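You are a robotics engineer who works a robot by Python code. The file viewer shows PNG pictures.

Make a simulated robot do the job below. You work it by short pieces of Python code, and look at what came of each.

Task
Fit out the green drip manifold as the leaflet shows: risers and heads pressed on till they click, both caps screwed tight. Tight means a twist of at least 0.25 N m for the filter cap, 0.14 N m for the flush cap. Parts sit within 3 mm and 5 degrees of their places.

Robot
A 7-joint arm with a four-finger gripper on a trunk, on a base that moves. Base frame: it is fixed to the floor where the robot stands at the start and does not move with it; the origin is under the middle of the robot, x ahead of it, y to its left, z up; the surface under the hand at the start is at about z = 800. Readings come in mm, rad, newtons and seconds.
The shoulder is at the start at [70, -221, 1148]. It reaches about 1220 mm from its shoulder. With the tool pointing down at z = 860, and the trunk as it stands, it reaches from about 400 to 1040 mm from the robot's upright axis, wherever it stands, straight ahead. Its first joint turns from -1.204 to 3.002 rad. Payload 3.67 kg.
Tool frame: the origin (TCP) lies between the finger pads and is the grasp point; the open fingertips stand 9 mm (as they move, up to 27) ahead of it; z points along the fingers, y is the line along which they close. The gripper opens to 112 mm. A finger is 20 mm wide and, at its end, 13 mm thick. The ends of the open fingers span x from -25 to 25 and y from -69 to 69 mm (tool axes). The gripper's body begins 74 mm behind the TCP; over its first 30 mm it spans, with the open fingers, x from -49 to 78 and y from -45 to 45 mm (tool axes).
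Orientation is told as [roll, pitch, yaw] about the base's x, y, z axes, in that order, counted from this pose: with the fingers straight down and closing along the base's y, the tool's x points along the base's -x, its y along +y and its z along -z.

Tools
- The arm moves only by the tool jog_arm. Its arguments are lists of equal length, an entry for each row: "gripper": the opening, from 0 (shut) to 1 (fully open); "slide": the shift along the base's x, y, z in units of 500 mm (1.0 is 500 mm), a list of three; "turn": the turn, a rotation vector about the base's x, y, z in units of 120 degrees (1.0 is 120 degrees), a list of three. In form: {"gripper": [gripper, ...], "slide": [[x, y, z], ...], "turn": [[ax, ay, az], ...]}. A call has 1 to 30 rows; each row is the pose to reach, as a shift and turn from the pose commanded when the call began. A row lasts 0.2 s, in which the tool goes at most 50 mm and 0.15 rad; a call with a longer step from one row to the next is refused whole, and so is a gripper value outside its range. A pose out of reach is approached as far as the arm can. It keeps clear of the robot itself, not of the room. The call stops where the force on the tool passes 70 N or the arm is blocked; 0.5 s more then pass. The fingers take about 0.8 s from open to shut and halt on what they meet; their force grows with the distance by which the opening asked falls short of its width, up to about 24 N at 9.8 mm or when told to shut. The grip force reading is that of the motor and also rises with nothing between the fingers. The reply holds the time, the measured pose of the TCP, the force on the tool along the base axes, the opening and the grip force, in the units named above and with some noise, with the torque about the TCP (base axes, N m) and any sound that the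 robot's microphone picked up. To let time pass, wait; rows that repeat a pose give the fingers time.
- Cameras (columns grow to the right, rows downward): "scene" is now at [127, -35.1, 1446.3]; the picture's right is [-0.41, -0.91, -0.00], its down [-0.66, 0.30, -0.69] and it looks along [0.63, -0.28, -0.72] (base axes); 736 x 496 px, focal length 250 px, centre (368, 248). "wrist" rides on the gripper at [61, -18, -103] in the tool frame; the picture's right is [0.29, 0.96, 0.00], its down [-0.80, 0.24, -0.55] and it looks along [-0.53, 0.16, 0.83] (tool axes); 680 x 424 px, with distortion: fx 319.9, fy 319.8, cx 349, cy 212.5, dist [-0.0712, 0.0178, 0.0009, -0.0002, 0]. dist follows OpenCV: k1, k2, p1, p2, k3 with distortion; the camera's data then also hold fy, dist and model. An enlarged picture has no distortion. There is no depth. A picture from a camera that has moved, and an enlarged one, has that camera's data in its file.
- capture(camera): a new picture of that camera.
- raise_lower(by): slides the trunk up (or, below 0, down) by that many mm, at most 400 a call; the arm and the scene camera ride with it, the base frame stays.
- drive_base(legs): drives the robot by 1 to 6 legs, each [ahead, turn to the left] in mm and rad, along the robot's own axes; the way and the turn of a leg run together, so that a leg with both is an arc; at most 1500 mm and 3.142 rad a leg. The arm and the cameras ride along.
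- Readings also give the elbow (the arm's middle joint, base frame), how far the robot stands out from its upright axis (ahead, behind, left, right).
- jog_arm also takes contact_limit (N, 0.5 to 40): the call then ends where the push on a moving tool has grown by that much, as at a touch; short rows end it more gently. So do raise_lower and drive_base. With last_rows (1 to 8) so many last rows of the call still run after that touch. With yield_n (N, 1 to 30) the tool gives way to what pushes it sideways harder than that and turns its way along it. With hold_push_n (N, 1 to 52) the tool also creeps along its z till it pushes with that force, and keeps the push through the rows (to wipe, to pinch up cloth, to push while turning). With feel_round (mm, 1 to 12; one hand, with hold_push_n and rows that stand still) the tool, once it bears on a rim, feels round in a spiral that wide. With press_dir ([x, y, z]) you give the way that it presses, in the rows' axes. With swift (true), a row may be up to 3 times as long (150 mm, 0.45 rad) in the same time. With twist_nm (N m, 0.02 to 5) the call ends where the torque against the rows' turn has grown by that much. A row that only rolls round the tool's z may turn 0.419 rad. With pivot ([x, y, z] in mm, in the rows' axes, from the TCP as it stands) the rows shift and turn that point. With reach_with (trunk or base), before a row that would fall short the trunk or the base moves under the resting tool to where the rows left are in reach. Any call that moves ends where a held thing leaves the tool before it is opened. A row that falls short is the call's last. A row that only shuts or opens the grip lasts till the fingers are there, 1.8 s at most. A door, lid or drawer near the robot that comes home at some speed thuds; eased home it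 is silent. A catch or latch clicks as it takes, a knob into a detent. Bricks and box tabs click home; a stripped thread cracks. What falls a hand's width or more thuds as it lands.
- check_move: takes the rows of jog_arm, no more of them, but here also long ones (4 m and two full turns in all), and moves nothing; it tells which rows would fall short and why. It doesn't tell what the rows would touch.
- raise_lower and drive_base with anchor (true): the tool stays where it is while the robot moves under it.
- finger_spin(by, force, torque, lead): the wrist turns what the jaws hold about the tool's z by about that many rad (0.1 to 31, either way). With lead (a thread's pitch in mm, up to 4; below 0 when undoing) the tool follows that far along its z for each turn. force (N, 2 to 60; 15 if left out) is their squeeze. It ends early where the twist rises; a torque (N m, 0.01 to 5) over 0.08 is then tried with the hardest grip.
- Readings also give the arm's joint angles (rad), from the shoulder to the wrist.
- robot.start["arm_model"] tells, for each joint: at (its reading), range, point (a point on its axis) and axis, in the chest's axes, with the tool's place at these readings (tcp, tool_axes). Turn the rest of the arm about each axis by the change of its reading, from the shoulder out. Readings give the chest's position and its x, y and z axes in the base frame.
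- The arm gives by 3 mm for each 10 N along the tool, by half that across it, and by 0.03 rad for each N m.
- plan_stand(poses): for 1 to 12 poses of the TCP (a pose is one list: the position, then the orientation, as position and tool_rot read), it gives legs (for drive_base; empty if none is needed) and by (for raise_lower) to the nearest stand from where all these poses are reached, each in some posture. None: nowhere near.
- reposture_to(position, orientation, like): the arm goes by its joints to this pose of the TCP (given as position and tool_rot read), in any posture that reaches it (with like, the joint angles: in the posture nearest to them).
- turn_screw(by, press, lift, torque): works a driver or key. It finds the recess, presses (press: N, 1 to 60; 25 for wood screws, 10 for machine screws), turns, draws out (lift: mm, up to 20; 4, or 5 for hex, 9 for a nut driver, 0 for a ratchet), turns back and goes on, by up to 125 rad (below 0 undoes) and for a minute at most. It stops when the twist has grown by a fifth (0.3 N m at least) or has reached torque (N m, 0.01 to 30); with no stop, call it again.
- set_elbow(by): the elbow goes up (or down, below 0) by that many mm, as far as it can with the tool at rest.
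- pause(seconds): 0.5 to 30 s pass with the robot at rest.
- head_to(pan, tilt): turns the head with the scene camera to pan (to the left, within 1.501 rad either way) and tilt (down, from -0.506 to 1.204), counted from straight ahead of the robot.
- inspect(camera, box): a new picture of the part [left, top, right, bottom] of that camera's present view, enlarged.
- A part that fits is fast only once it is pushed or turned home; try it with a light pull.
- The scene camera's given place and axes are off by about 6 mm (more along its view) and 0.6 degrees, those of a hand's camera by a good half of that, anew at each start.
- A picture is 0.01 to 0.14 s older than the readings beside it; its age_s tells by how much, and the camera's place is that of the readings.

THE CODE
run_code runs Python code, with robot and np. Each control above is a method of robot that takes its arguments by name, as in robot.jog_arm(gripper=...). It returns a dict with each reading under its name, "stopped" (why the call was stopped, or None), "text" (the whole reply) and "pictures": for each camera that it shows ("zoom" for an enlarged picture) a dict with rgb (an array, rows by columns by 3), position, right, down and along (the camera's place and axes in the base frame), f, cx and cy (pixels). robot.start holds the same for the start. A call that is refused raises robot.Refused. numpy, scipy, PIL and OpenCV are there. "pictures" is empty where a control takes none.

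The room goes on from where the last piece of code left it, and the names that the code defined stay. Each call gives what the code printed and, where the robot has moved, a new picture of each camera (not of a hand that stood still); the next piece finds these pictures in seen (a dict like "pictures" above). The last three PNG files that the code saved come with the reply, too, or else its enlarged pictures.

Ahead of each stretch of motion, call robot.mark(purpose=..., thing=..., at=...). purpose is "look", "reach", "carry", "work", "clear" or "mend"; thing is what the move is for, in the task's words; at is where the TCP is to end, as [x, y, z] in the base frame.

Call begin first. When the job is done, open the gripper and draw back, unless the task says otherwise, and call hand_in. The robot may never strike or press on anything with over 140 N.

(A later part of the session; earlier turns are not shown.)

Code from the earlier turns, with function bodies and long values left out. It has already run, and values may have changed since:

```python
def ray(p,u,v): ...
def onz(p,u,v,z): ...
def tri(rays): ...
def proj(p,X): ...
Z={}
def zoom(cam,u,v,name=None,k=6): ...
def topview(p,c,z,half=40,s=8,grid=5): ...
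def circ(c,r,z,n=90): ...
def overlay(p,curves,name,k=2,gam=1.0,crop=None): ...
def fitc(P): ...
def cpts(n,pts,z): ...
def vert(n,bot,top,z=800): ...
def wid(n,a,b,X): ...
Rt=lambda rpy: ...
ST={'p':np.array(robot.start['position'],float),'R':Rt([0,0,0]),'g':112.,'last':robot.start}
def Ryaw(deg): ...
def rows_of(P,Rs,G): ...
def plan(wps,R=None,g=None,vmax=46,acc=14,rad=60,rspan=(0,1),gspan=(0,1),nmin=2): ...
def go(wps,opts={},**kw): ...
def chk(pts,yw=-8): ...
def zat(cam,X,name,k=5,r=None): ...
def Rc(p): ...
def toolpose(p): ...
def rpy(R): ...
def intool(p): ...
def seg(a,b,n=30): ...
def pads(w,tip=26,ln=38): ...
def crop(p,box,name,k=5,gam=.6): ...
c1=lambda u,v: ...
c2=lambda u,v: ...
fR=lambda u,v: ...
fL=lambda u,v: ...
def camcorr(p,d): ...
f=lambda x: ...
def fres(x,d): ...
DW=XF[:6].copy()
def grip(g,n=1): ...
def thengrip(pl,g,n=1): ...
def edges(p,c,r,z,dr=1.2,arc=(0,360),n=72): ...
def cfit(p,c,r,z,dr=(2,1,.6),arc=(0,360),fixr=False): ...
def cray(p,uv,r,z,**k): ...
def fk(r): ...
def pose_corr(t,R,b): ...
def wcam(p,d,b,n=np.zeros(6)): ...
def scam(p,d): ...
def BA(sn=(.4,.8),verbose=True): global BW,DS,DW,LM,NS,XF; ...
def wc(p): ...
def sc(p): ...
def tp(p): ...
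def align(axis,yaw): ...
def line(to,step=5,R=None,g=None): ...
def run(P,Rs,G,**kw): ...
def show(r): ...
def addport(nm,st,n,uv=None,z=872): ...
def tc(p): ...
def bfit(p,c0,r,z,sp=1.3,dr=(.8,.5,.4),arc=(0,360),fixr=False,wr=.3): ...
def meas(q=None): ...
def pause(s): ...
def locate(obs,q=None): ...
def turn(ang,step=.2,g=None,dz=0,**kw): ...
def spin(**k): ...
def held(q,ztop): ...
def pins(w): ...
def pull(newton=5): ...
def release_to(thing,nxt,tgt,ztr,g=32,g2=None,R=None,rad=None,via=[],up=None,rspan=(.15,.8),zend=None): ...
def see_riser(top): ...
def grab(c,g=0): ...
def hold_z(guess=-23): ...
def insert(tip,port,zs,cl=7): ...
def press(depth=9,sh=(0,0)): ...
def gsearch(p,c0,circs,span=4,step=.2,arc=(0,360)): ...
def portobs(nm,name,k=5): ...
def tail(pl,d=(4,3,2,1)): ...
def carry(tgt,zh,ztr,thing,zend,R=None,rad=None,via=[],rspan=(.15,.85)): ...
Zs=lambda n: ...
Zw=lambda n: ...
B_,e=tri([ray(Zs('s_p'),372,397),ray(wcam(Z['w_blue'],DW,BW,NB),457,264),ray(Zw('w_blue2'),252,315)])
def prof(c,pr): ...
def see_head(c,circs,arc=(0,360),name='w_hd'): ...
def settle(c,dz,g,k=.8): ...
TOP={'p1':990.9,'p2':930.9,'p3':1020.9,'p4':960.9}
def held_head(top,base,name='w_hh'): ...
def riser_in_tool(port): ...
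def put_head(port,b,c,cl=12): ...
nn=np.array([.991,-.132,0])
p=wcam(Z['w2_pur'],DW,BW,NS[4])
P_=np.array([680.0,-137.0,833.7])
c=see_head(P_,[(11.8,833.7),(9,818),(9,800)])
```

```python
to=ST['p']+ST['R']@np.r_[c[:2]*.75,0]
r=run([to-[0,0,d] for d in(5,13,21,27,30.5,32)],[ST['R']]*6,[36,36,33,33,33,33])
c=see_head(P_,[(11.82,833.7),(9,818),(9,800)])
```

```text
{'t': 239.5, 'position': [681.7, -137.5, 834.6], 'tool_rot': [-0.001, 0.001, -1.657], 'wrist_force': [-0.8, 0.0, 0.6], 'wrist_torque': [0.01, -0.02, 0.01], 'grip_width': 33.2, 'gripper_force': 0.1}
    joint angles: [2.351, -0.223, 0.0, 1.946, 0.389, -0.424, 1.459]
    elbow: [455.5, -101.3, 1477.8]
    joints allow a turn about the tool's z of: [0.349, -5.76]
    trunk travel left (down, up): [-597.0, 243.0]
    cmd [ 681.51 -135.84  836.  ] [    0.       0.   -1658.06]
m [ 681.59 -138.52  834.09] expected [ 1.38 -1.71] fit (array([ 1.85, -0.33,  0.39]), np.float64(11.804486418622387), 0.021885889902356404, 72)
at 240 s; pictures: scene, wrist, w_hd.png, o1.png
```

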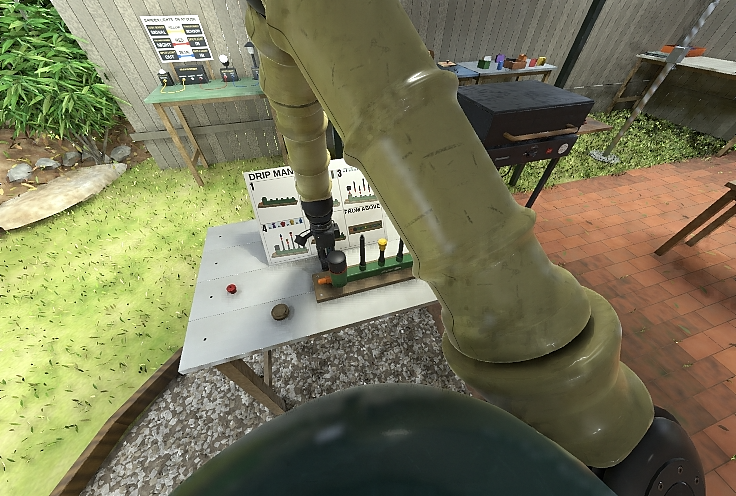

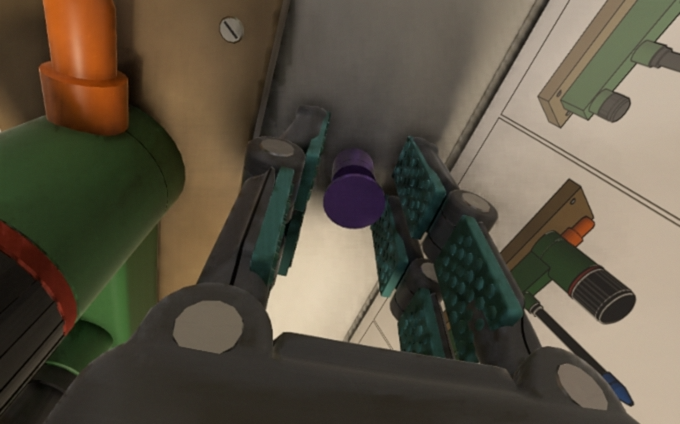

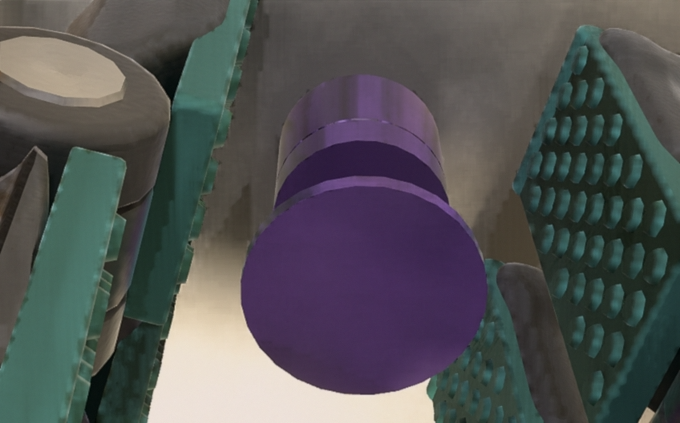

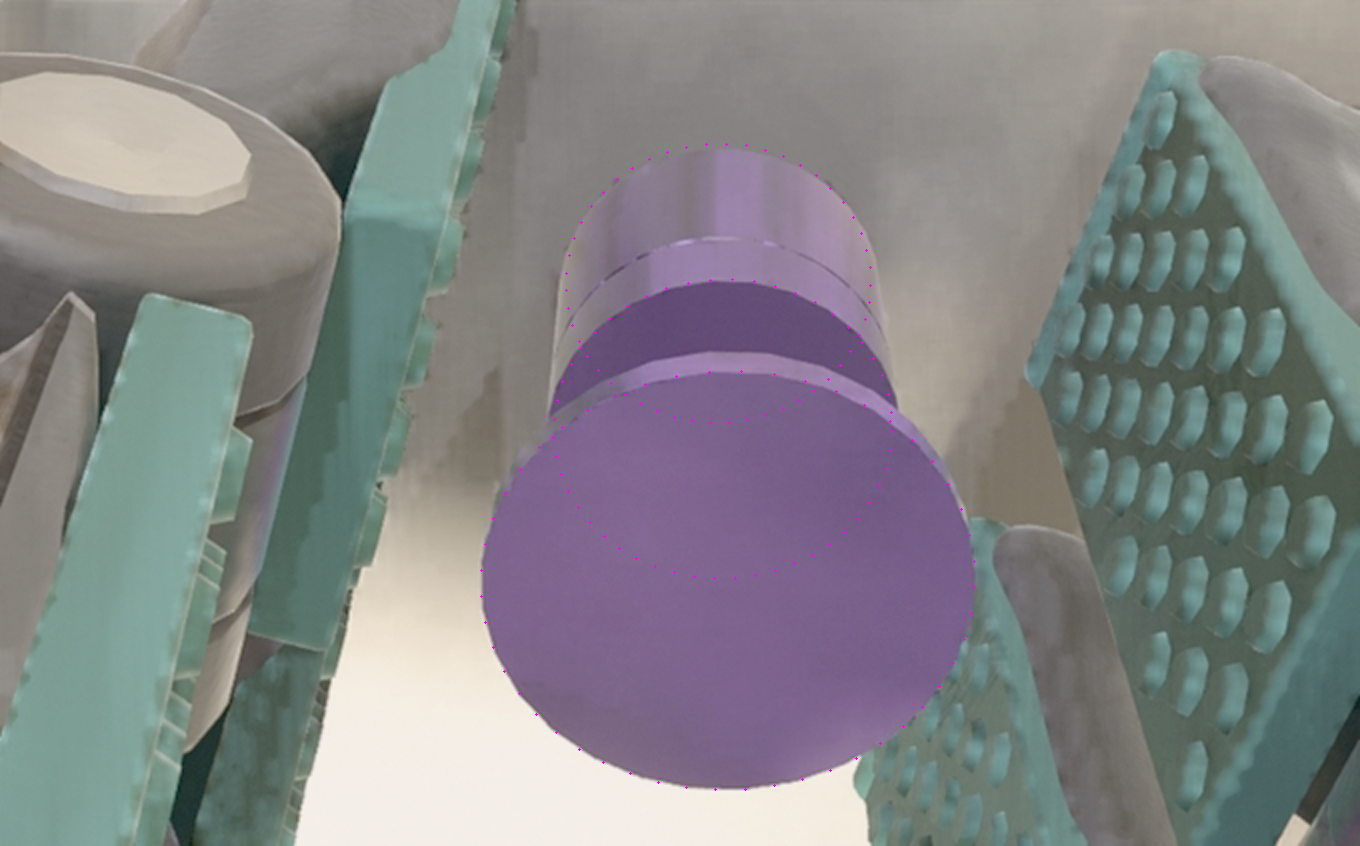

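```python
to=ST['p']+ST['R']@np.array([1.5,-.25,0]);r=run([to],[ST['R']],[29])
c=see_head(P_,[(11.82,833.7),(9,818),(9,800)]);zt=c[2]
if np.hypot(*c[:2])<.9:
    r=grip(8,2);ST['p']=(ST['p']+meas())/2
    a,b=held_head((11.82,zt),(9.0,zt+33.4))
```

```text
{'t': 240.2, 'position': [680.5, -135.4, 835.3], 'tool_rot': [-0.001, 0.001, -1.657], 'wrist_force': [0.2, 0.4, -0.5], 'wrist_torque': [-0.01, -0.02, 0.0], 'grip_width': 29.2, 'gripper_force': 0.1}
    joint angles: [2.351, -0.227, 0.002, 1.944, 0.389, -0.424, 1.461]
    elbow: [455.2, -106.6, 1479.0]
    joints allow a turn about the tool's z of: [0.349, -5.76]
    trunk travel left (down, up): [-597.0, 243.0]
    cmd [ 681.39 -134.32  836.  ] [    0.       0.   -1658.06]
m [ 681.43 -135.55  835.07] expected [-1.57 -1.3 ] fit (array([-0.9 ,  0.02,  1.37]), np.float64(11.924855896587637), 0.03675285114351645, 72)
{'t': 241.2, 'position': [681.0, -135.8, 835.6], 'tool_rot': [-0.001, 0.001, -1.657], 'wrist_force': [-0.1, 0.2, 1.4], 'wrist_torque': [0.0, 0.02, 0.0], 'grip_width': 22.0, 'gripper_force': 23.5}
    mean force: [0.06, -0.16, 0.69]
    joint angles: [2.353, -0.227, 0.002, 1.944, 0.391, -0.426, 1.463]
    elbow: [453.0, -106.3, 1480.0]
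    joints allow a turn about the tool's z of: [0.349, -5.76]
    trunk travel left (down, up): [-597.0, 243.0]
    cmd [ 681.39 -134.32  836.  ] [    0.       0.   -1658.06]
top (array([-1.53, -0.34,  1.37]), np.float64(11.857191078805258), 0.04112898330371273, 61) base (array([-1.56, -0.09, 34.77]), 9.0, 0.04992285766899407, 71)
at 241 s; pictures: scene, wrist, o1.png, w_hh.png, o2.png
```

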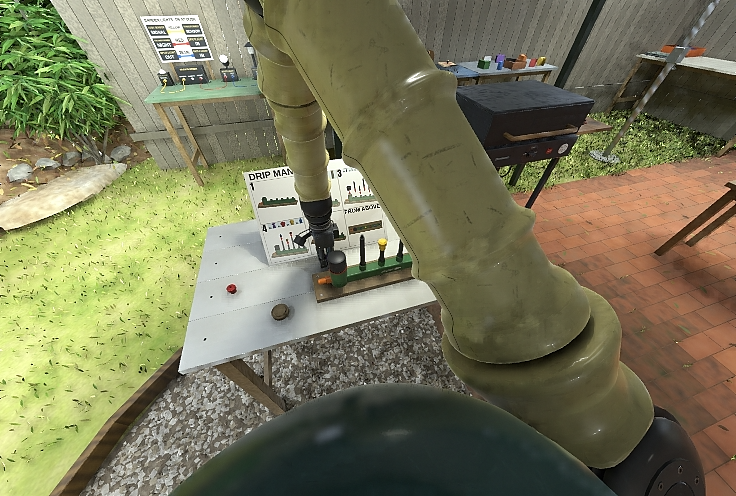

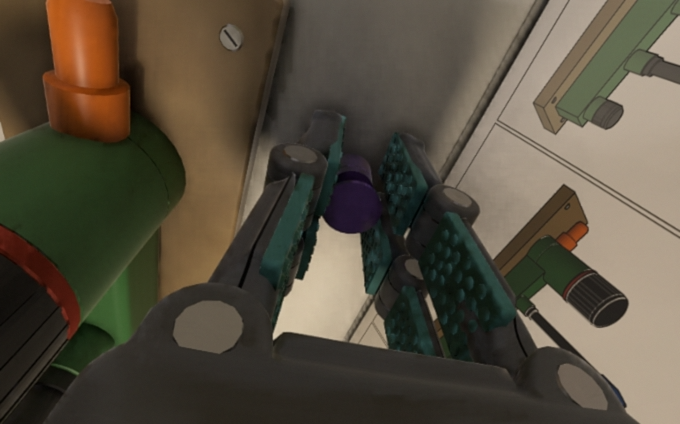

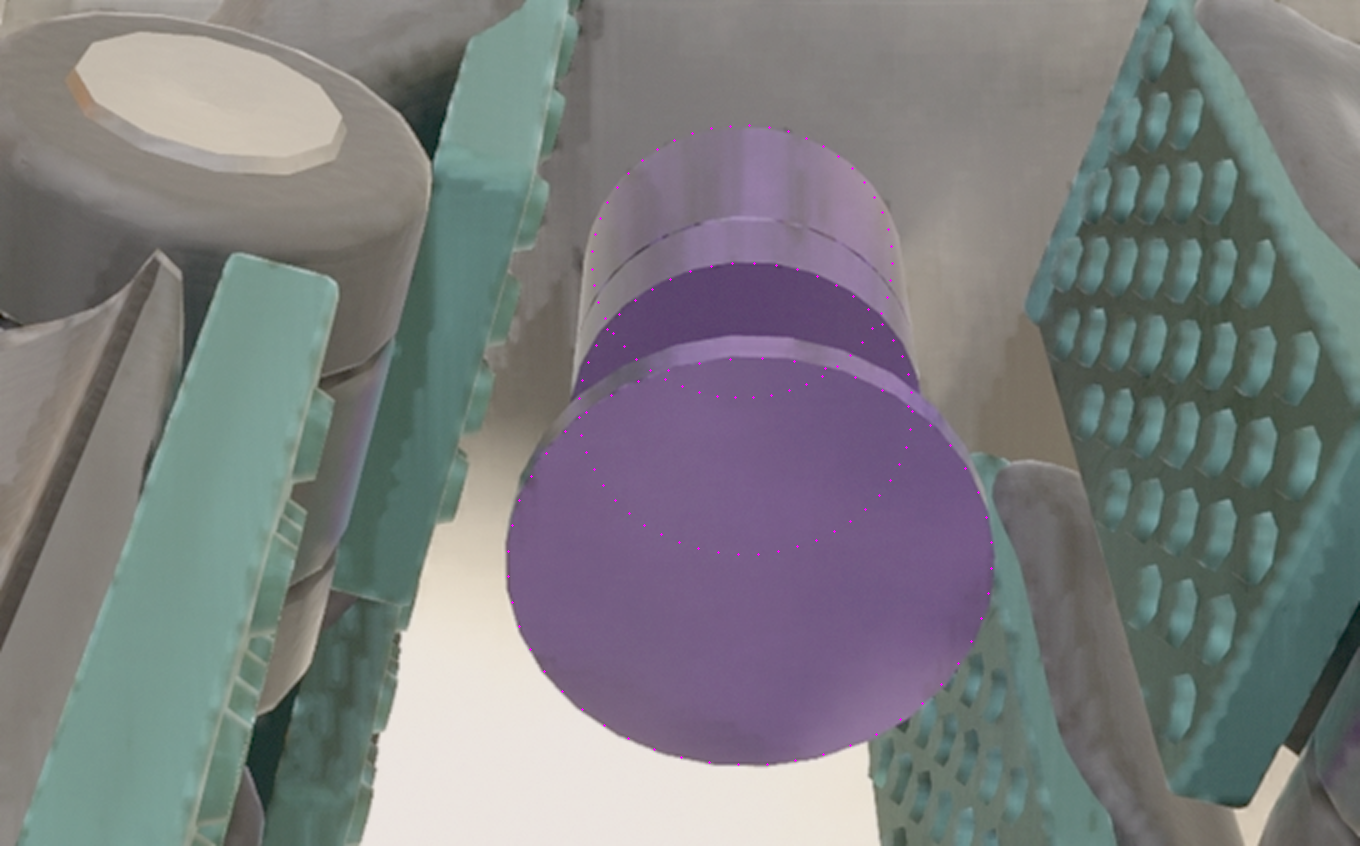

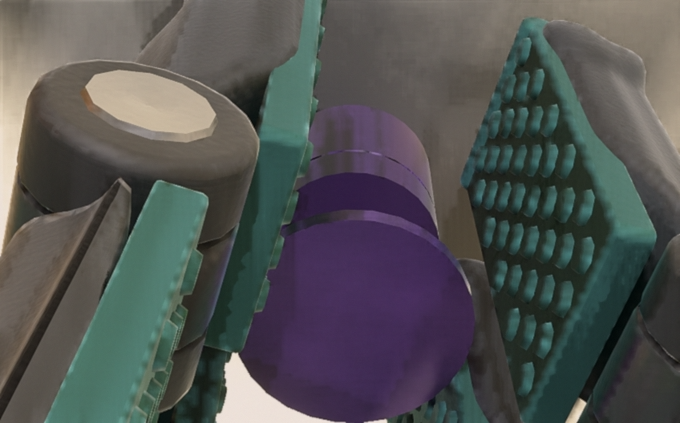

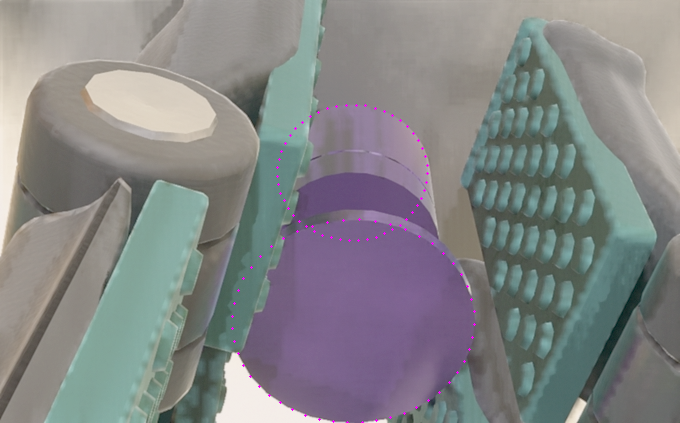

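```python
r=carry(LM['p4']+[-1,.2,0],1002.5,1080,'purple head',986,R=Ryaw(-8),rad=[100,22],rspan=(.24,.85))
a,b=held_head((11.82,.7),(9.0,34.1));print(meas());c=riser_in_tool('p4')
s_=zat('scene',[*LM['p4'][:2],965],'s_y1',12);t,R=tp(Z['w_rt']);t=t+np.r_[(LM['p4']-(t+R@c))[:2],meas()[2]-t[2]]
overlay(sc(s_),[circ(a,11.82,a[2],50)@R.T+t,circ(b,9,b[2],50)@R.T+t,circ(c,7.08,c[2],40)@R.T+t],'o3',gam=.5,k=4,crop=(280,110,480,340))
```

```text
every row is in reach
{'t': 246.7, 'position': [549.3, -397.8, 1002.1], 'tool_rot': [-0.002, 0.002, -0.14], 'wrist_force': [0.1, -0.1, 0.7], 'wrist_torque': [-0.02, -0.03, -0.01], 'grip_width': 22.0, 'gripper_force': 23.5}
    joint angles: [2.838, 0.37, -0.194, 2.21, -0.52, -0.613, 0.271]
    elbow: [246.0, -414.9, 1600.0]
    joints allow a turn about the tool's z of: [3.142, -3.84]
    trunk travel left (down, up): [-597.0, 243.0]
    cmd [ 549.06 -397.63 1002.5 ] [   0.      0.   -139.63]
top (array([-1.14, -0.46,  0.7 ]), np.float64(11.8014194908223), 0.056477323876474195, 64) base (array([-1.31, -0.18, 34.1 ]), 9.0, 0.05296353840201551, 72)
[ 549.16 -397.94 1001.9 ]
riser (array([-0.93,  0.59, 51.3 ]), 7.08, 0.018134126809786544, 72)
at 247 s; pictures: scene, wrist, o1.png, s_y1.png, o3.png
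```

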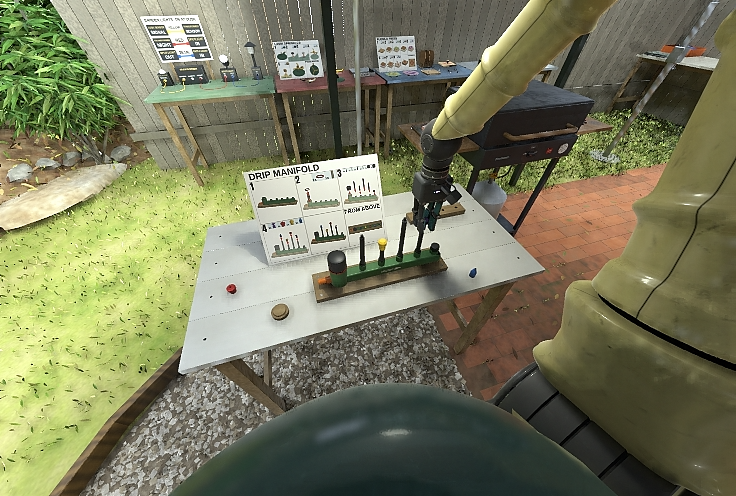

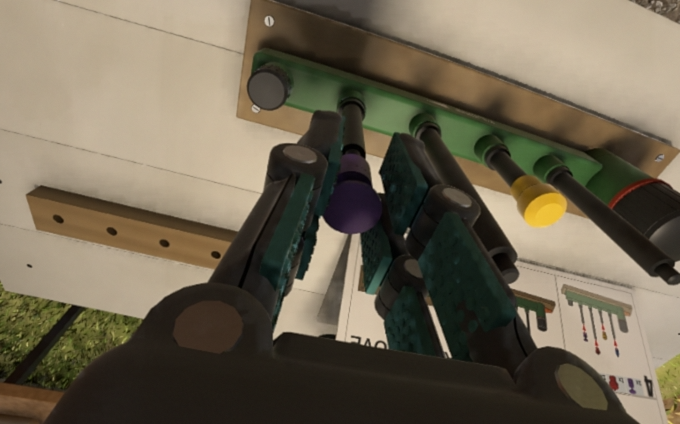

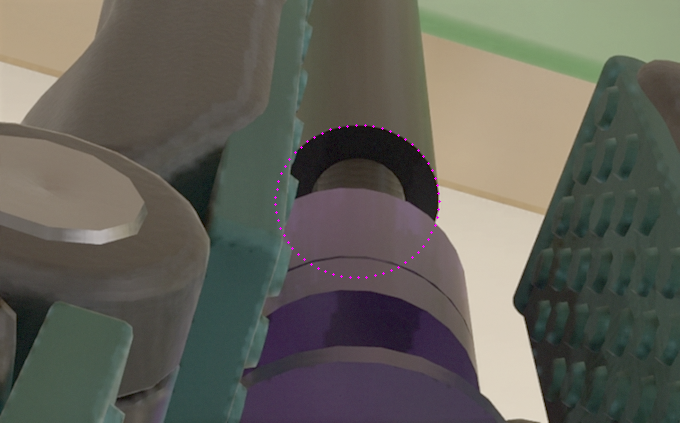

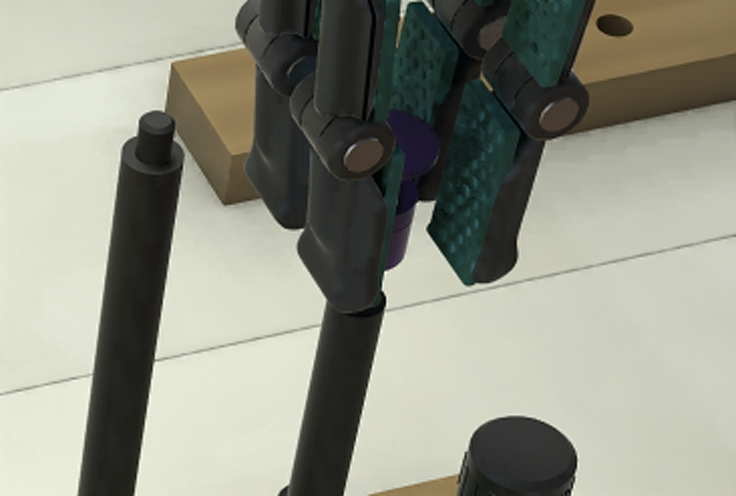

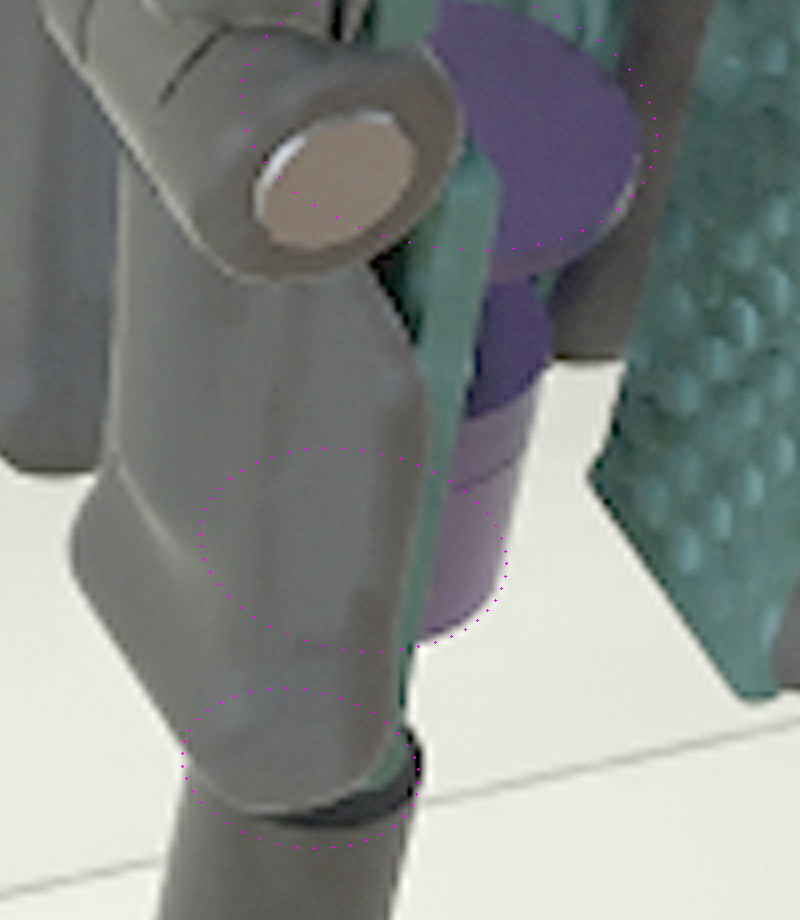

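```python
for k in TOP:TOP[k]+=1.2
r=put_head('p4',b,b+[.95,.4,0],cl=11)
zat('scene',[*LM['p4'][:2],965],'s_y1',12);held_head((11.82,.7),(9.0,34.1))
```

```text
off [ 0.89 -0.53 -0.  ] seat 985.9000000000001
{'t': 248.5, 'position': [548.7, -397.7, 986.8], 'tool_rot': [-0.002, 0.002, -0.14], 'wrist_force': [1.2, 0.2, 1.5], 'wrist_torque': [0.02, -0.03, 0.0], 'grip_width': 22.0, 'gripper_force': 23.9}
    joint angles: [2.812, 0.367, -0.199, 2.218, -0.524, -0.576, 0.272]
    elbow: [259.9, -417.1, 1594.7]
    joints allow a turn about the tool's z of: [3.142, -3.84]
    trunk travel left (down, up): [-597.0, 243.0]
    heard: snap
    stopped in row 6: the force on the tool changed by as much as was asked; the commanded pose now lies on the row's line, as far along as the tool got
    cmd [ 548.52 -397.31  986.8 ] [   0.      0.   -139.63]
meas [ 548.3  -397.6   986.59]
top (array([-1.14, -0.39,  0.7 ]), np.float64(11.738865636690246), 0.043479821628482185, 64) base (array([-1.11, -0.22, 34.1 ]), 9.0, 0.05157451225709675, 72)
at 249 s; pictures: scene, wrist, s_y1.png, w_hh.png, o2.png
```

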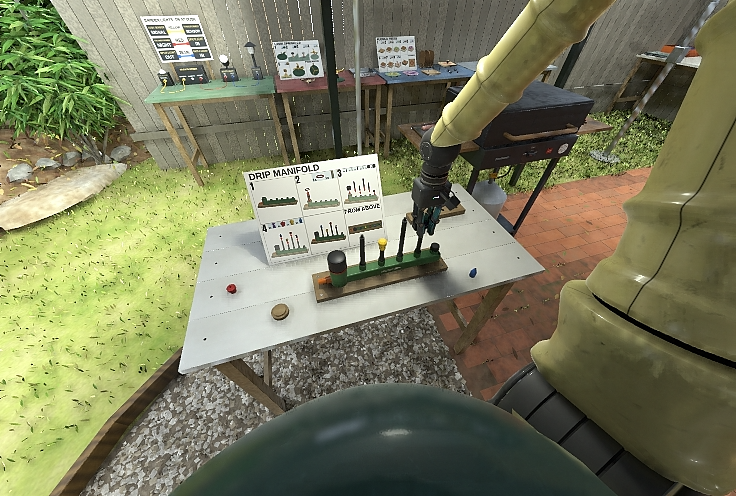

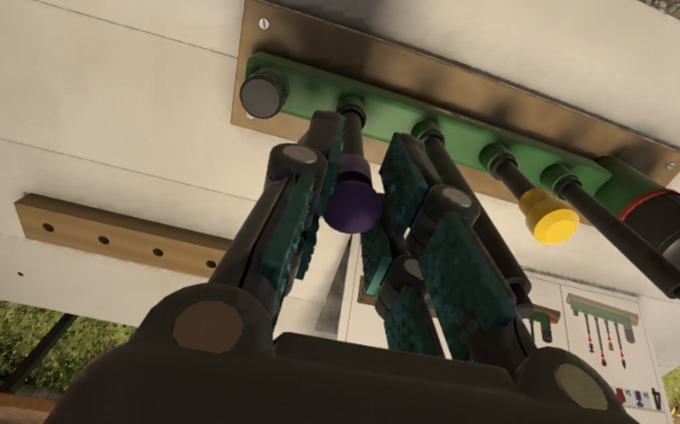

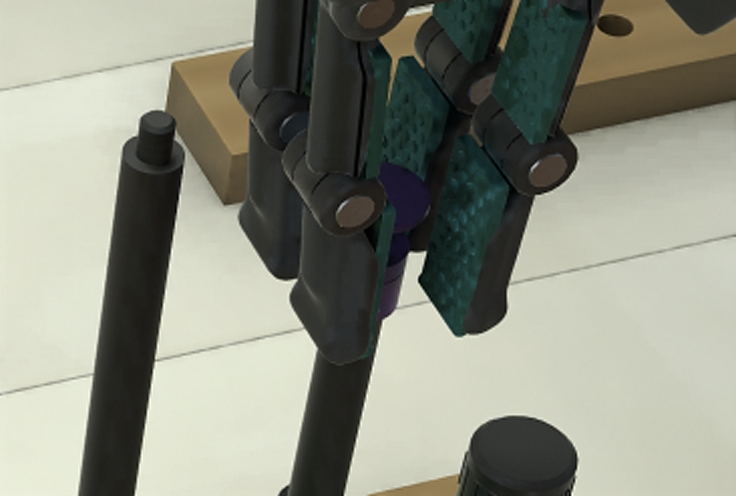

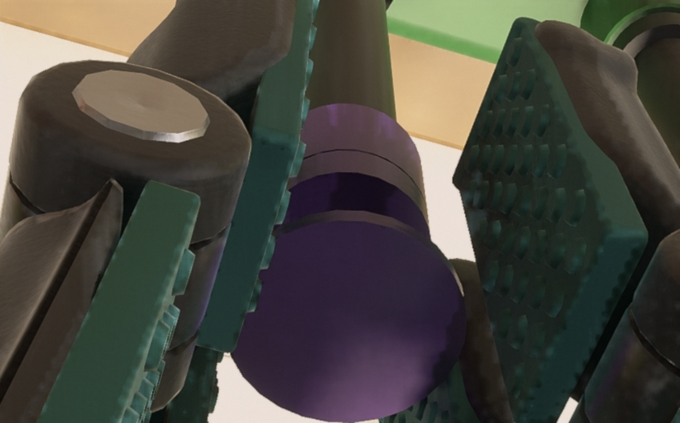

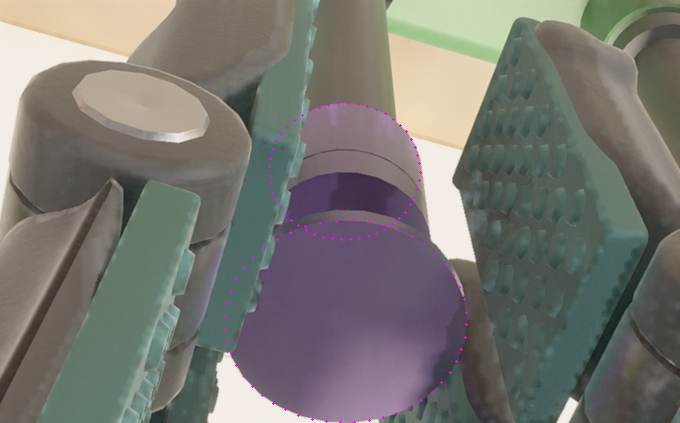

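```python
robot.mark(purpose='work',thing='purple head',at=[548.5,-397.5,986.5])
r=pull(6)
if r['wrist_force'][2]<-3:
    print(robot.check_move(**rows_of([[548,-397,1040],[437.5,-545.3,1040],[437.5,-545.3,830],[437.5,-545.3,1080],[574,-220,1080]],[Ryaw(-8)]*5,[36]*5))['text'])
    r=release_to('purple head','blue head',[437.5,-545.3,843],1042,g=34,up=40,rad=[10,110],zend=831)
    c=see_head(B_,[(9.1,820.3),(3,835.5),(9,800)],arc=(-110,80))
```

```text
{'t': 249.0, 'position': [548.9, -397.7, 986.9], 'tool_rot': [-0.003, 0.004, -0.139], 'wrist_force': [-0.8, 0.4, -7.2], 'wrist_torque': [-0.01, -0.01, 0.01], 'grip_width': 22.0, 'gripper_force': 23.5}
    joint angles: [2.812, 0.367, -0.197, 2.218, -0.522, -0.579, 0.272]
    elbow: [258.8, -412.9, 1594.0]
    joints allow a turn about the tool's z of: [3.142, -3.84]
    trunk travel left (down, up): [-597.0, 243.0]
    cmd [ 548.52 -397.31  989.35] [   0.      0.   -139.63]
rose 0.5830696719285697
every row is in reach
{'t': 251.1, 'position': [550.0, -396.3, 1029.8], 'tool_rot': [-0.003, 0.001, -0.141], 'wrist_force': [0.2, -1.2, 0.6], 'wrist_torque': [-0.03, 0.0, 0.01], 'grip_width': 34.8, 'gripper_force': 0.1}
    joint angles: [2.889, 0.361, -0.19, 2.201, -0.49, -0.668, 0.25]
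    elbow: [224.8, -409.9, 1611.2]
    joints allow a turn about the tool's z of: [2.967, -3.84]
    trunk travel left (down, up): [-597.0, 243.0]
    cmd [ 548.52 -397.31 1029.35] [   0.      0.   -139.63]
every row is in reach
{'t': 253.8, 'position': [438.9, -546.4, 844.0], 'tool_rot': [-0.003, 0.001, -0.141], 'wrist_force': [0.9, 0.7, 0.7], 'wrist_torque': [0.02, -0.01, 0.0], 'grip_width': 34.8, 'gripper_force': 0.0}
    joint angles: [2.627, 0.476, -0.578, 2.253, -0.332, -0.213, -0.265]
    elbow: [320.3, -477.0, 1526.2]
    joints allow a turn about the tool's z of: [4.712, -3.491]
    trunk travel left (down, up): [-597.0, 243.0]
    cmd [ 437.5 -545.3  843. ] [   0.      0.   -139.63]
m [ 439.23 -545.68  843.7 ] expected [1.71 0.1 ] fit (array([ 5.47, -1.21, 23.4 ]), np.float64(9.015076147906097), 0.07667882666142134, 71)
at 254 s; pictures: scene, wrist, w_hd.png, o1.png
```

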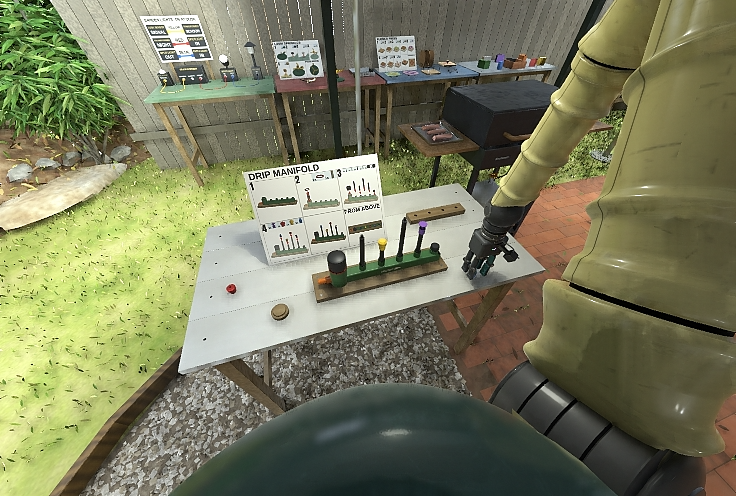

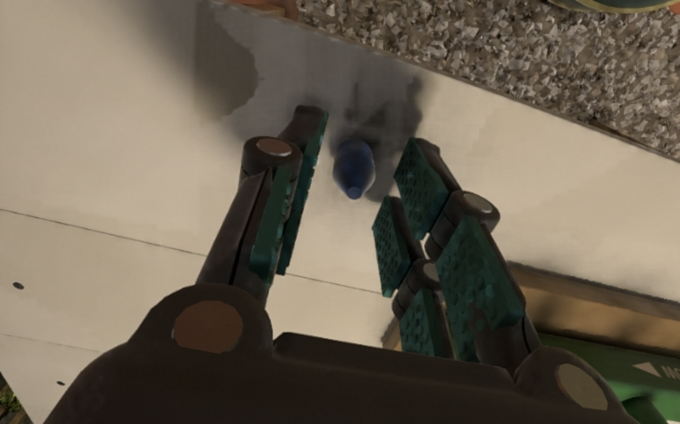

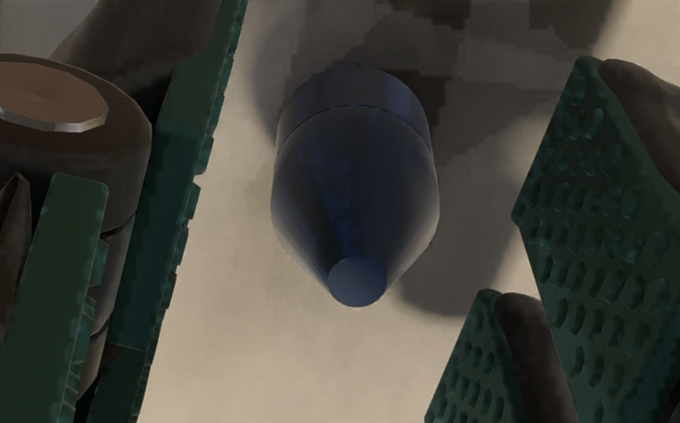

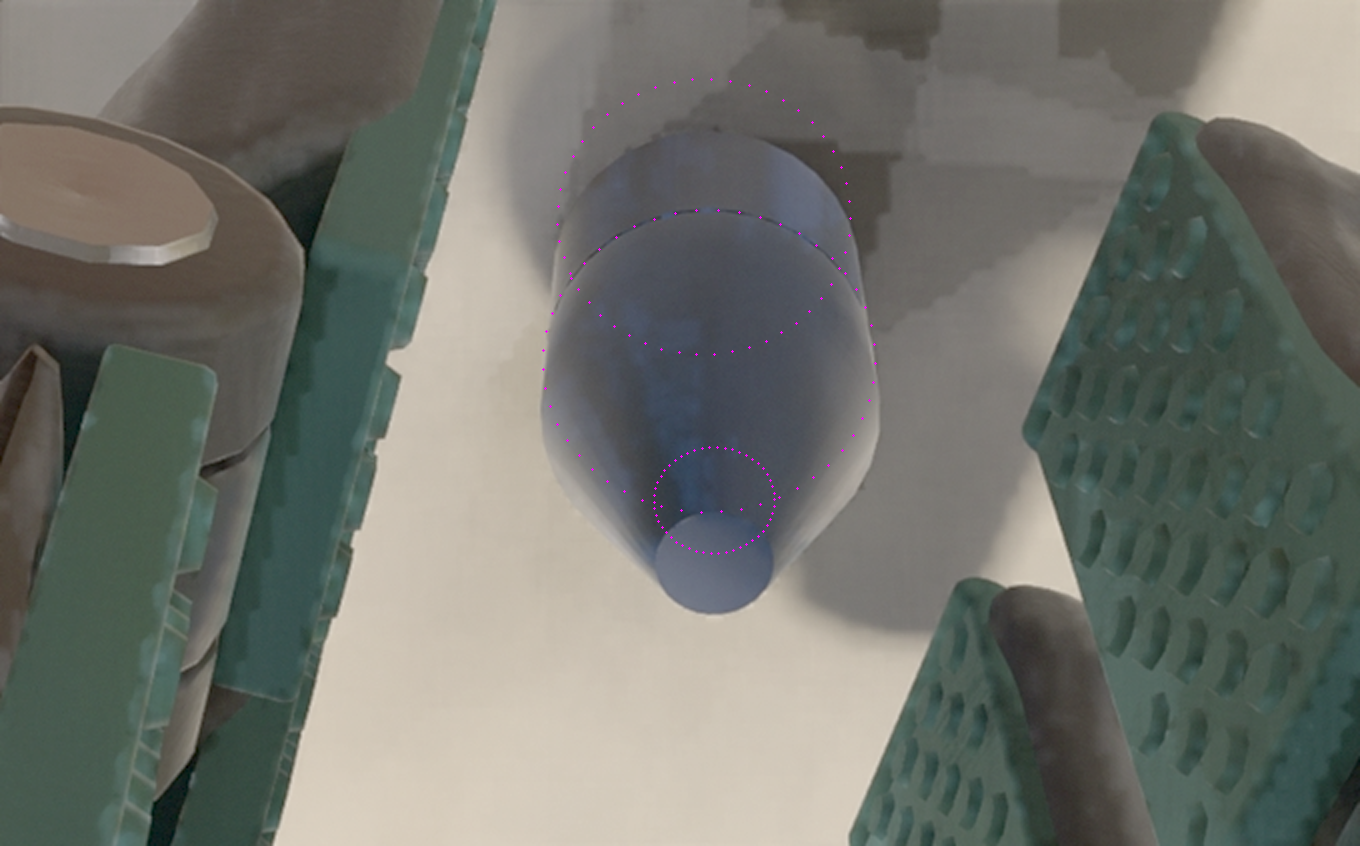

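```python
BC=[(2.9,835.5),(9.1,812.3),(9,800)]
c=see_head(B_,BC);assert np.hypot(*c[:2])<4
r=settle(c,12,27,k=.7)
c=see_head(B_,BC);zt=c[2]
if np.hypot(*c[:2])<1.2:
    r=grip(0,2);ST['p']=(ST['p']+meas())/2
    a,b=held_head((2.9,zt),(9.0,zt+35.4))
```

```text
m [ 439.23 -545.68  843.7 ] expected [1.71 0.1 ] fit (array([ 2.01, -0.13,  8.2 ]), np.float64(3.00083413839058), 0.01903592059960557, 72)
{'t': 254.7, 'position': [436.7, -545.5, 832.1], 'tool_rot': [-0.003, 0.003, -0.139], 'wrist_force': [0.9, -0.8, -1.0], 'wrist_torque': [0.01, -0.01, 0.0], 'grip_width': 26.9, 'gripper_force': 0.0}
    joint angles: [2.601, 0.489, -0.572, 2.251, -0.333, -0.188, -0.265]
    elbow: [328.6, -483.9, 1517.0]
    joints allow a turn about the tool's z of: [4.712, -3.665]
    trunk travel left (down, up): [-597.0, 243.0]
    cmd [ 436.09 -545.19  831.  ] [   0.      0.   -139.63]
m [ 436.95 -545.51  831.62] expected [-0.56  0.21] fit (array([-0.5 ,  0.29, -3.88]), np.float64(3.0156388914518266), 0.021385256446530443, 72)
{'t': 255.7, 'position': [436.8, -545.9, 831.7], 'tool_rot': [-0.001, 0.003, -0.139], 'wrist_force': [-0.1, 0.1, 0.1], 'wrist_torque': [-0.02, 0.03, -0.01], 'grip_width': 15.2, 'gripper_force': 23.7}
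    mean force: [0.14, -0.07, -0.19]
    joint angles: [2.599, 0.49, -0.574, 2.251, -0.335, -0.188, -0.265]
    elbow: [329.3, -486.5, 1516.3]
    joints allow a turn about the tool's z of: [4.712, -3.665]
    trunk travel left (down, up): [-597.0, 243.0]
    cmd [ 436.09 -545.19  831.  ] [   0.      0.   -139.63]
top (array([-0.14, -0.09, -3.88]), np.float64(3.0274935240103877), 0.0231779867615447, 72) base (array([ 0.69,  0.12, 31.52]), 9.0, 0.04072925519852877, 72)
at 256 s; pictures: scene, wrist, o1.png, w_hh.png, o2.png
```

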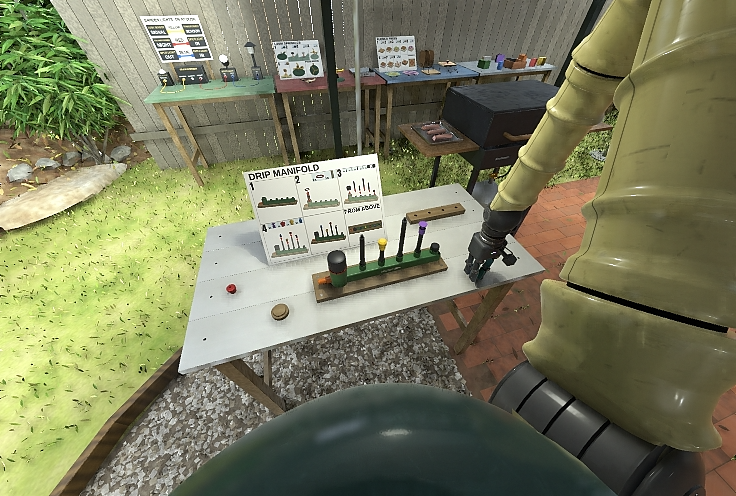

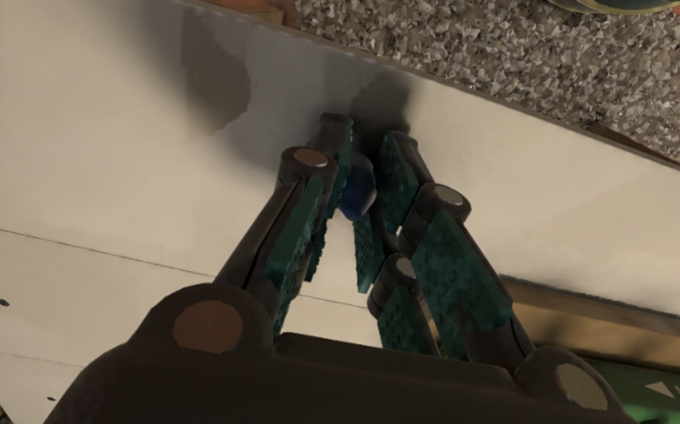

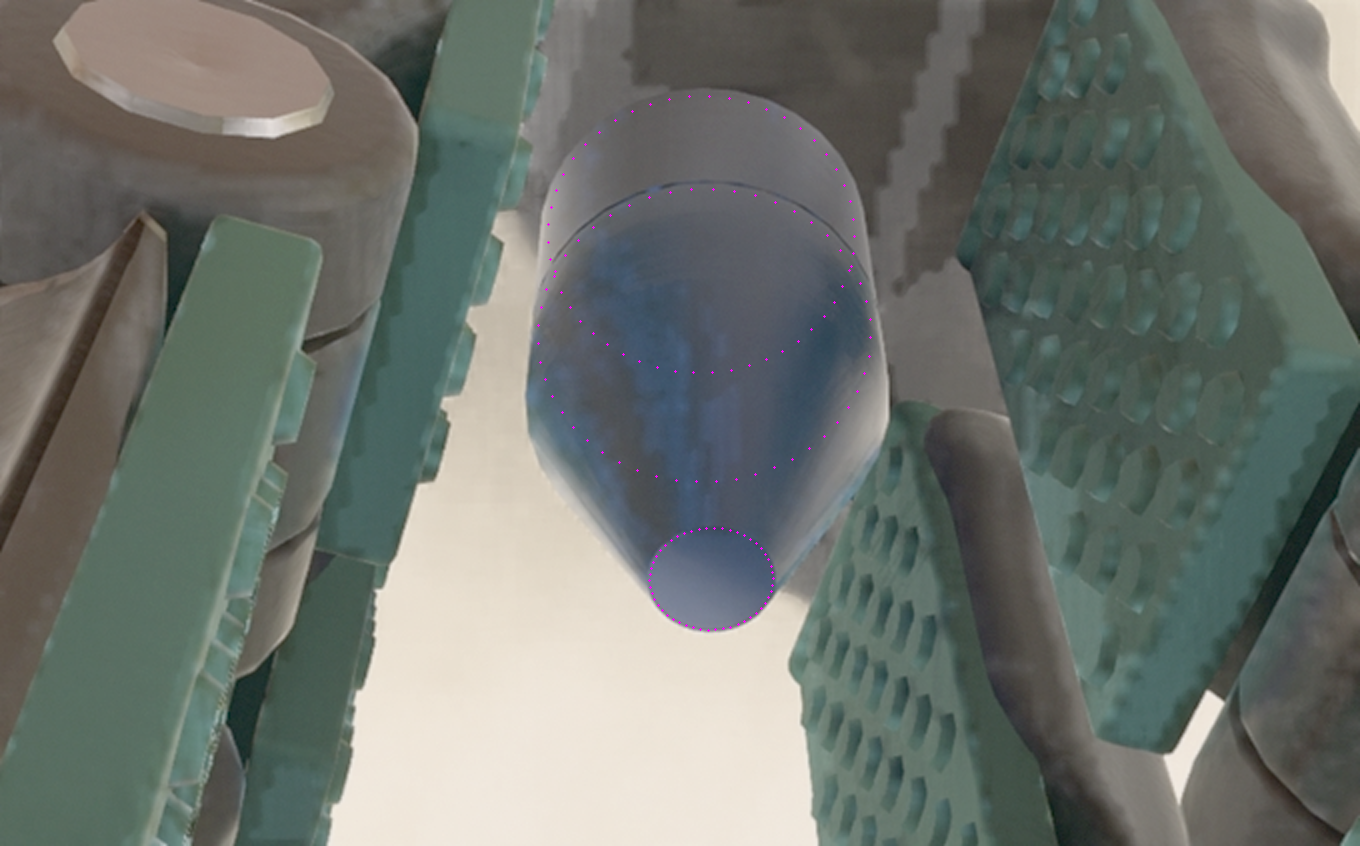

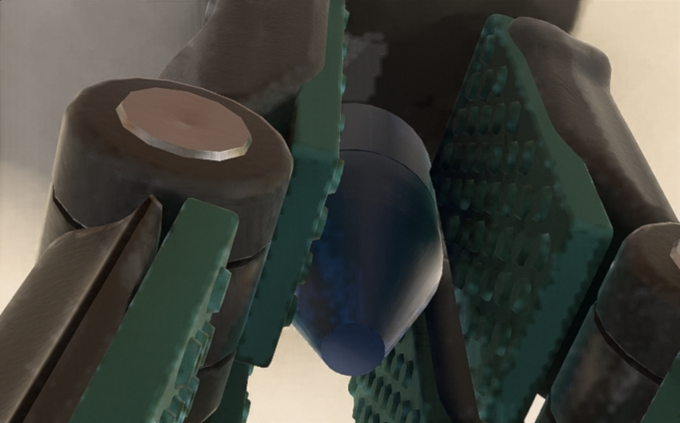

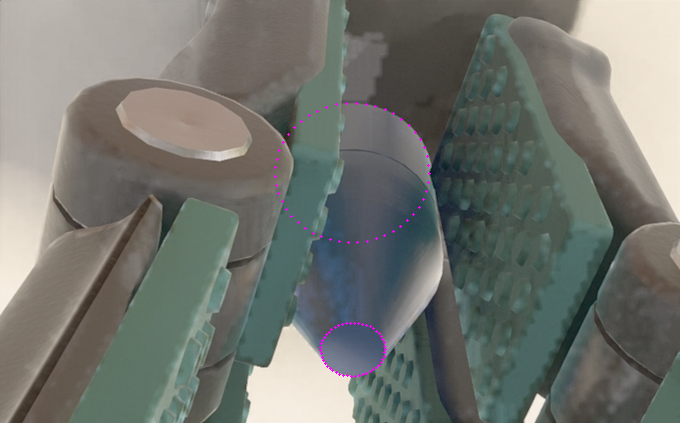

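```python
r=carry(LM['p1'],1030,1075,'blue head',1014,rad=[120,24])
a,b=held_head((3.0,-3.9),(9.2,32.3));print(meas());c=riser_in_tool('p1')
s_=zat('scene',[*LM['p1'][:2],995],'s_y1',12)
```

```text
every row is in reach
{'t': 260.3, 'position': [573.4, -220.2, 1032.5], 'tool_rot': [-0.003, 0.003, -0.139], 'wrist_force': [0.6, 0.1, 0.1], 'wrist_torque': [0.03, 0.0, -0.02], 'grip_width': 15.2, 'gripper_force': 24.1}
    joint angles: [2.806, -0.157, -0.087, 2.213, 0.3, -0.625, -0.14]
    elbow: [274.5, -144.0, 1619.6]
    joints allow a turn about the tool's z of: [0.349, -4.189]
    trunk travel left (down, up): [-597.0, 243.0]
    cmd [ 574.45 -219.62 1030.  ] [   0.      0.   -139.63]
top (array([-0.14, -0.15, -3.9 ]), np.float64(3.024511803579999), 0.02620445749264566, 72) base (array([ 0.15,  0.19, 32.3 ]), 9.2, 0.04843619679340527, 71)
[ 573.91 -219.54 1031.85]
riser (array([-0.57,  0.01, 50.05]), 7.08, 0.08009978484583868, 72)
at 260 s; pictures: scene, wrist, w_rt.png, o1.png, s_y1.png
```

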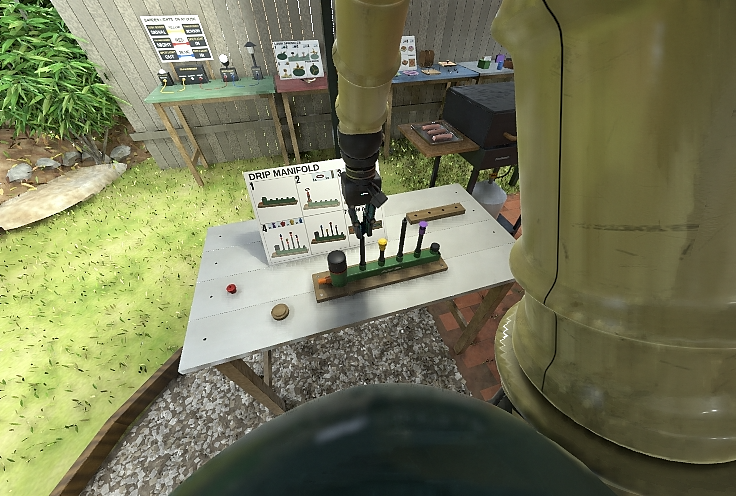

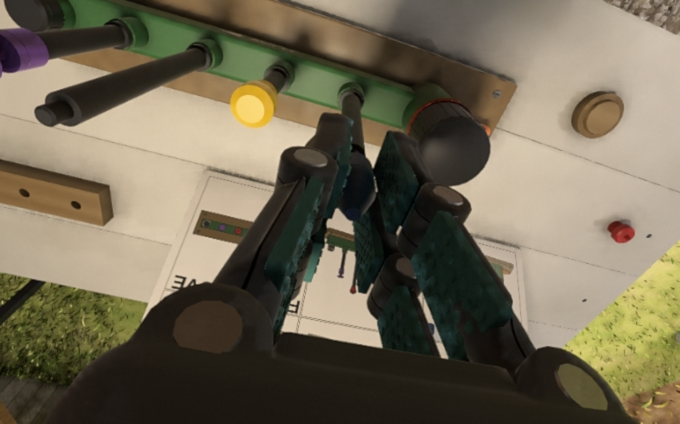

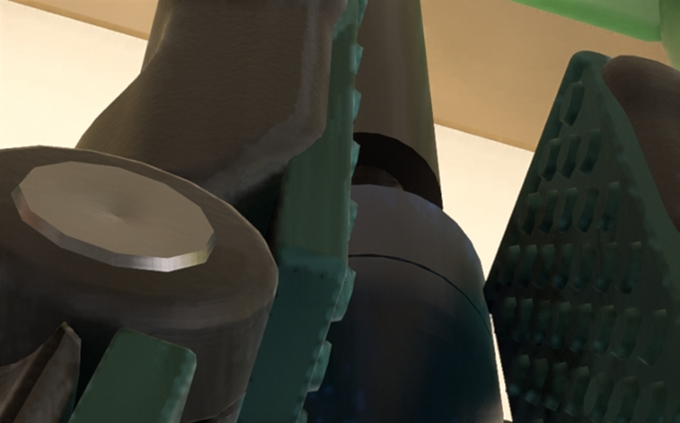

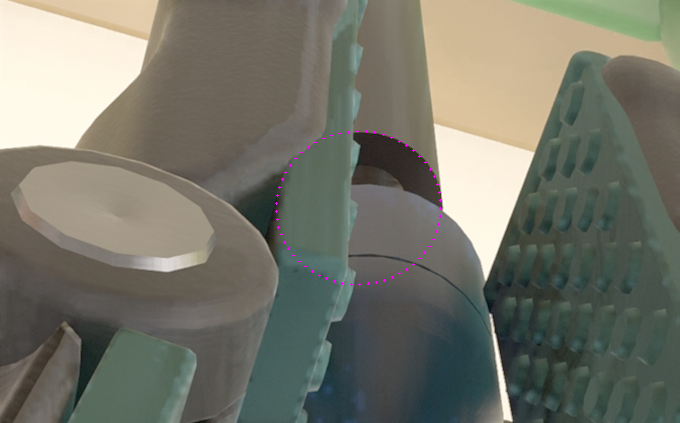

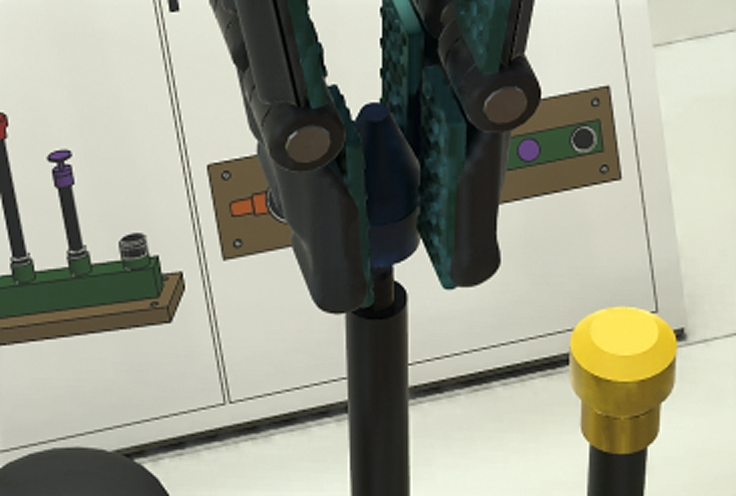

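```python
robot.mark(purpose='work',thing='blue head',at=[574.4,-219.6,1014.5])
r=put_head('p1',b,c,cl=12)
if 'snap' in r['text']: r=pull(6)
zat('scene',[*LM['p1'][:2],995],'s_y1',12);held_head((3.0,-3.9),(9.2,32.3))
for yw in(-8,15):print(robot.check_move(**rows_of([[574,-220,1065],[695,163,1050],[695,163,830],[695,163,1080],[558,-338,1090],[558,-338,1045]],[Ryaw(y) for y in(-8,yw,yw,yw,-8,-8)],[36]*6))['text'])
```

```text
off [-0.69  0.28  0.  ] seat 1014.1
{'t': 261.9, 'position': [574.2, -219.6, 1015.0], 'tool_rot': [-0.003, -0.001, -0.139], 'wrist_force': [1.3, 0.7, 7.7], 'wrist_torque': [0.0, -0.02, -0.01], 'grip_width': 15.2, 'gripper_force': 24.0}
    joint angles: [2.775, -0.15, -0.082, 2.22, 0.304, -0.583, -0.141]
    elbow: [291.3, -148.1, 1617.0]
    joints allow a turn about the tool's z of: [0.349, -4.189]
    trunk travel left (down, up): [-597.0, 243.0]
    heard: snap
    cmd [ 574.86 -219.79 1010.1 ] [   0.      0.   -139.63]
meas [ 574.3  -219.71 1013.72]
{'t': 262.4, 'position': [574.4, -219.8, 1015.0], 'tool_rot': [-0.001, 0.003, -0.139], 'wrist_force': [1.1, 0.7, -5.7], 'wrist_torque': [0.01, -0.04, -0.01], 'grip_width': 15.2, 'gripper_force': 23.7}
    joint angles: [2.775, -0.15, -0.082, 2.22, 0.304, -0.586, -0.14]
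    elbow: [291.3, -148.1, 1617.0]
    joints allow a turn about the tool's z of: [0.349, -4.189]
    trunk travel left (down, up): [-597.0, 243.0]
    cmd [ 574.86 -219.79 1014.76] [   0.      0.   -139.63]
rose 0.6668909704927728
top (array([-0.13, -0.15, -3.9 ]), np.float64(3.03698569777147), 0.03176868929744936, 72) base (array([ 0.13,  0.17, 32.3 ]), 9.2, 0.050142518984147344, 71)
every row is in reach
every row is in reach
at 262 s; pictures: scene, wrist, s_y1.png, w_hh.png, o2.png
```

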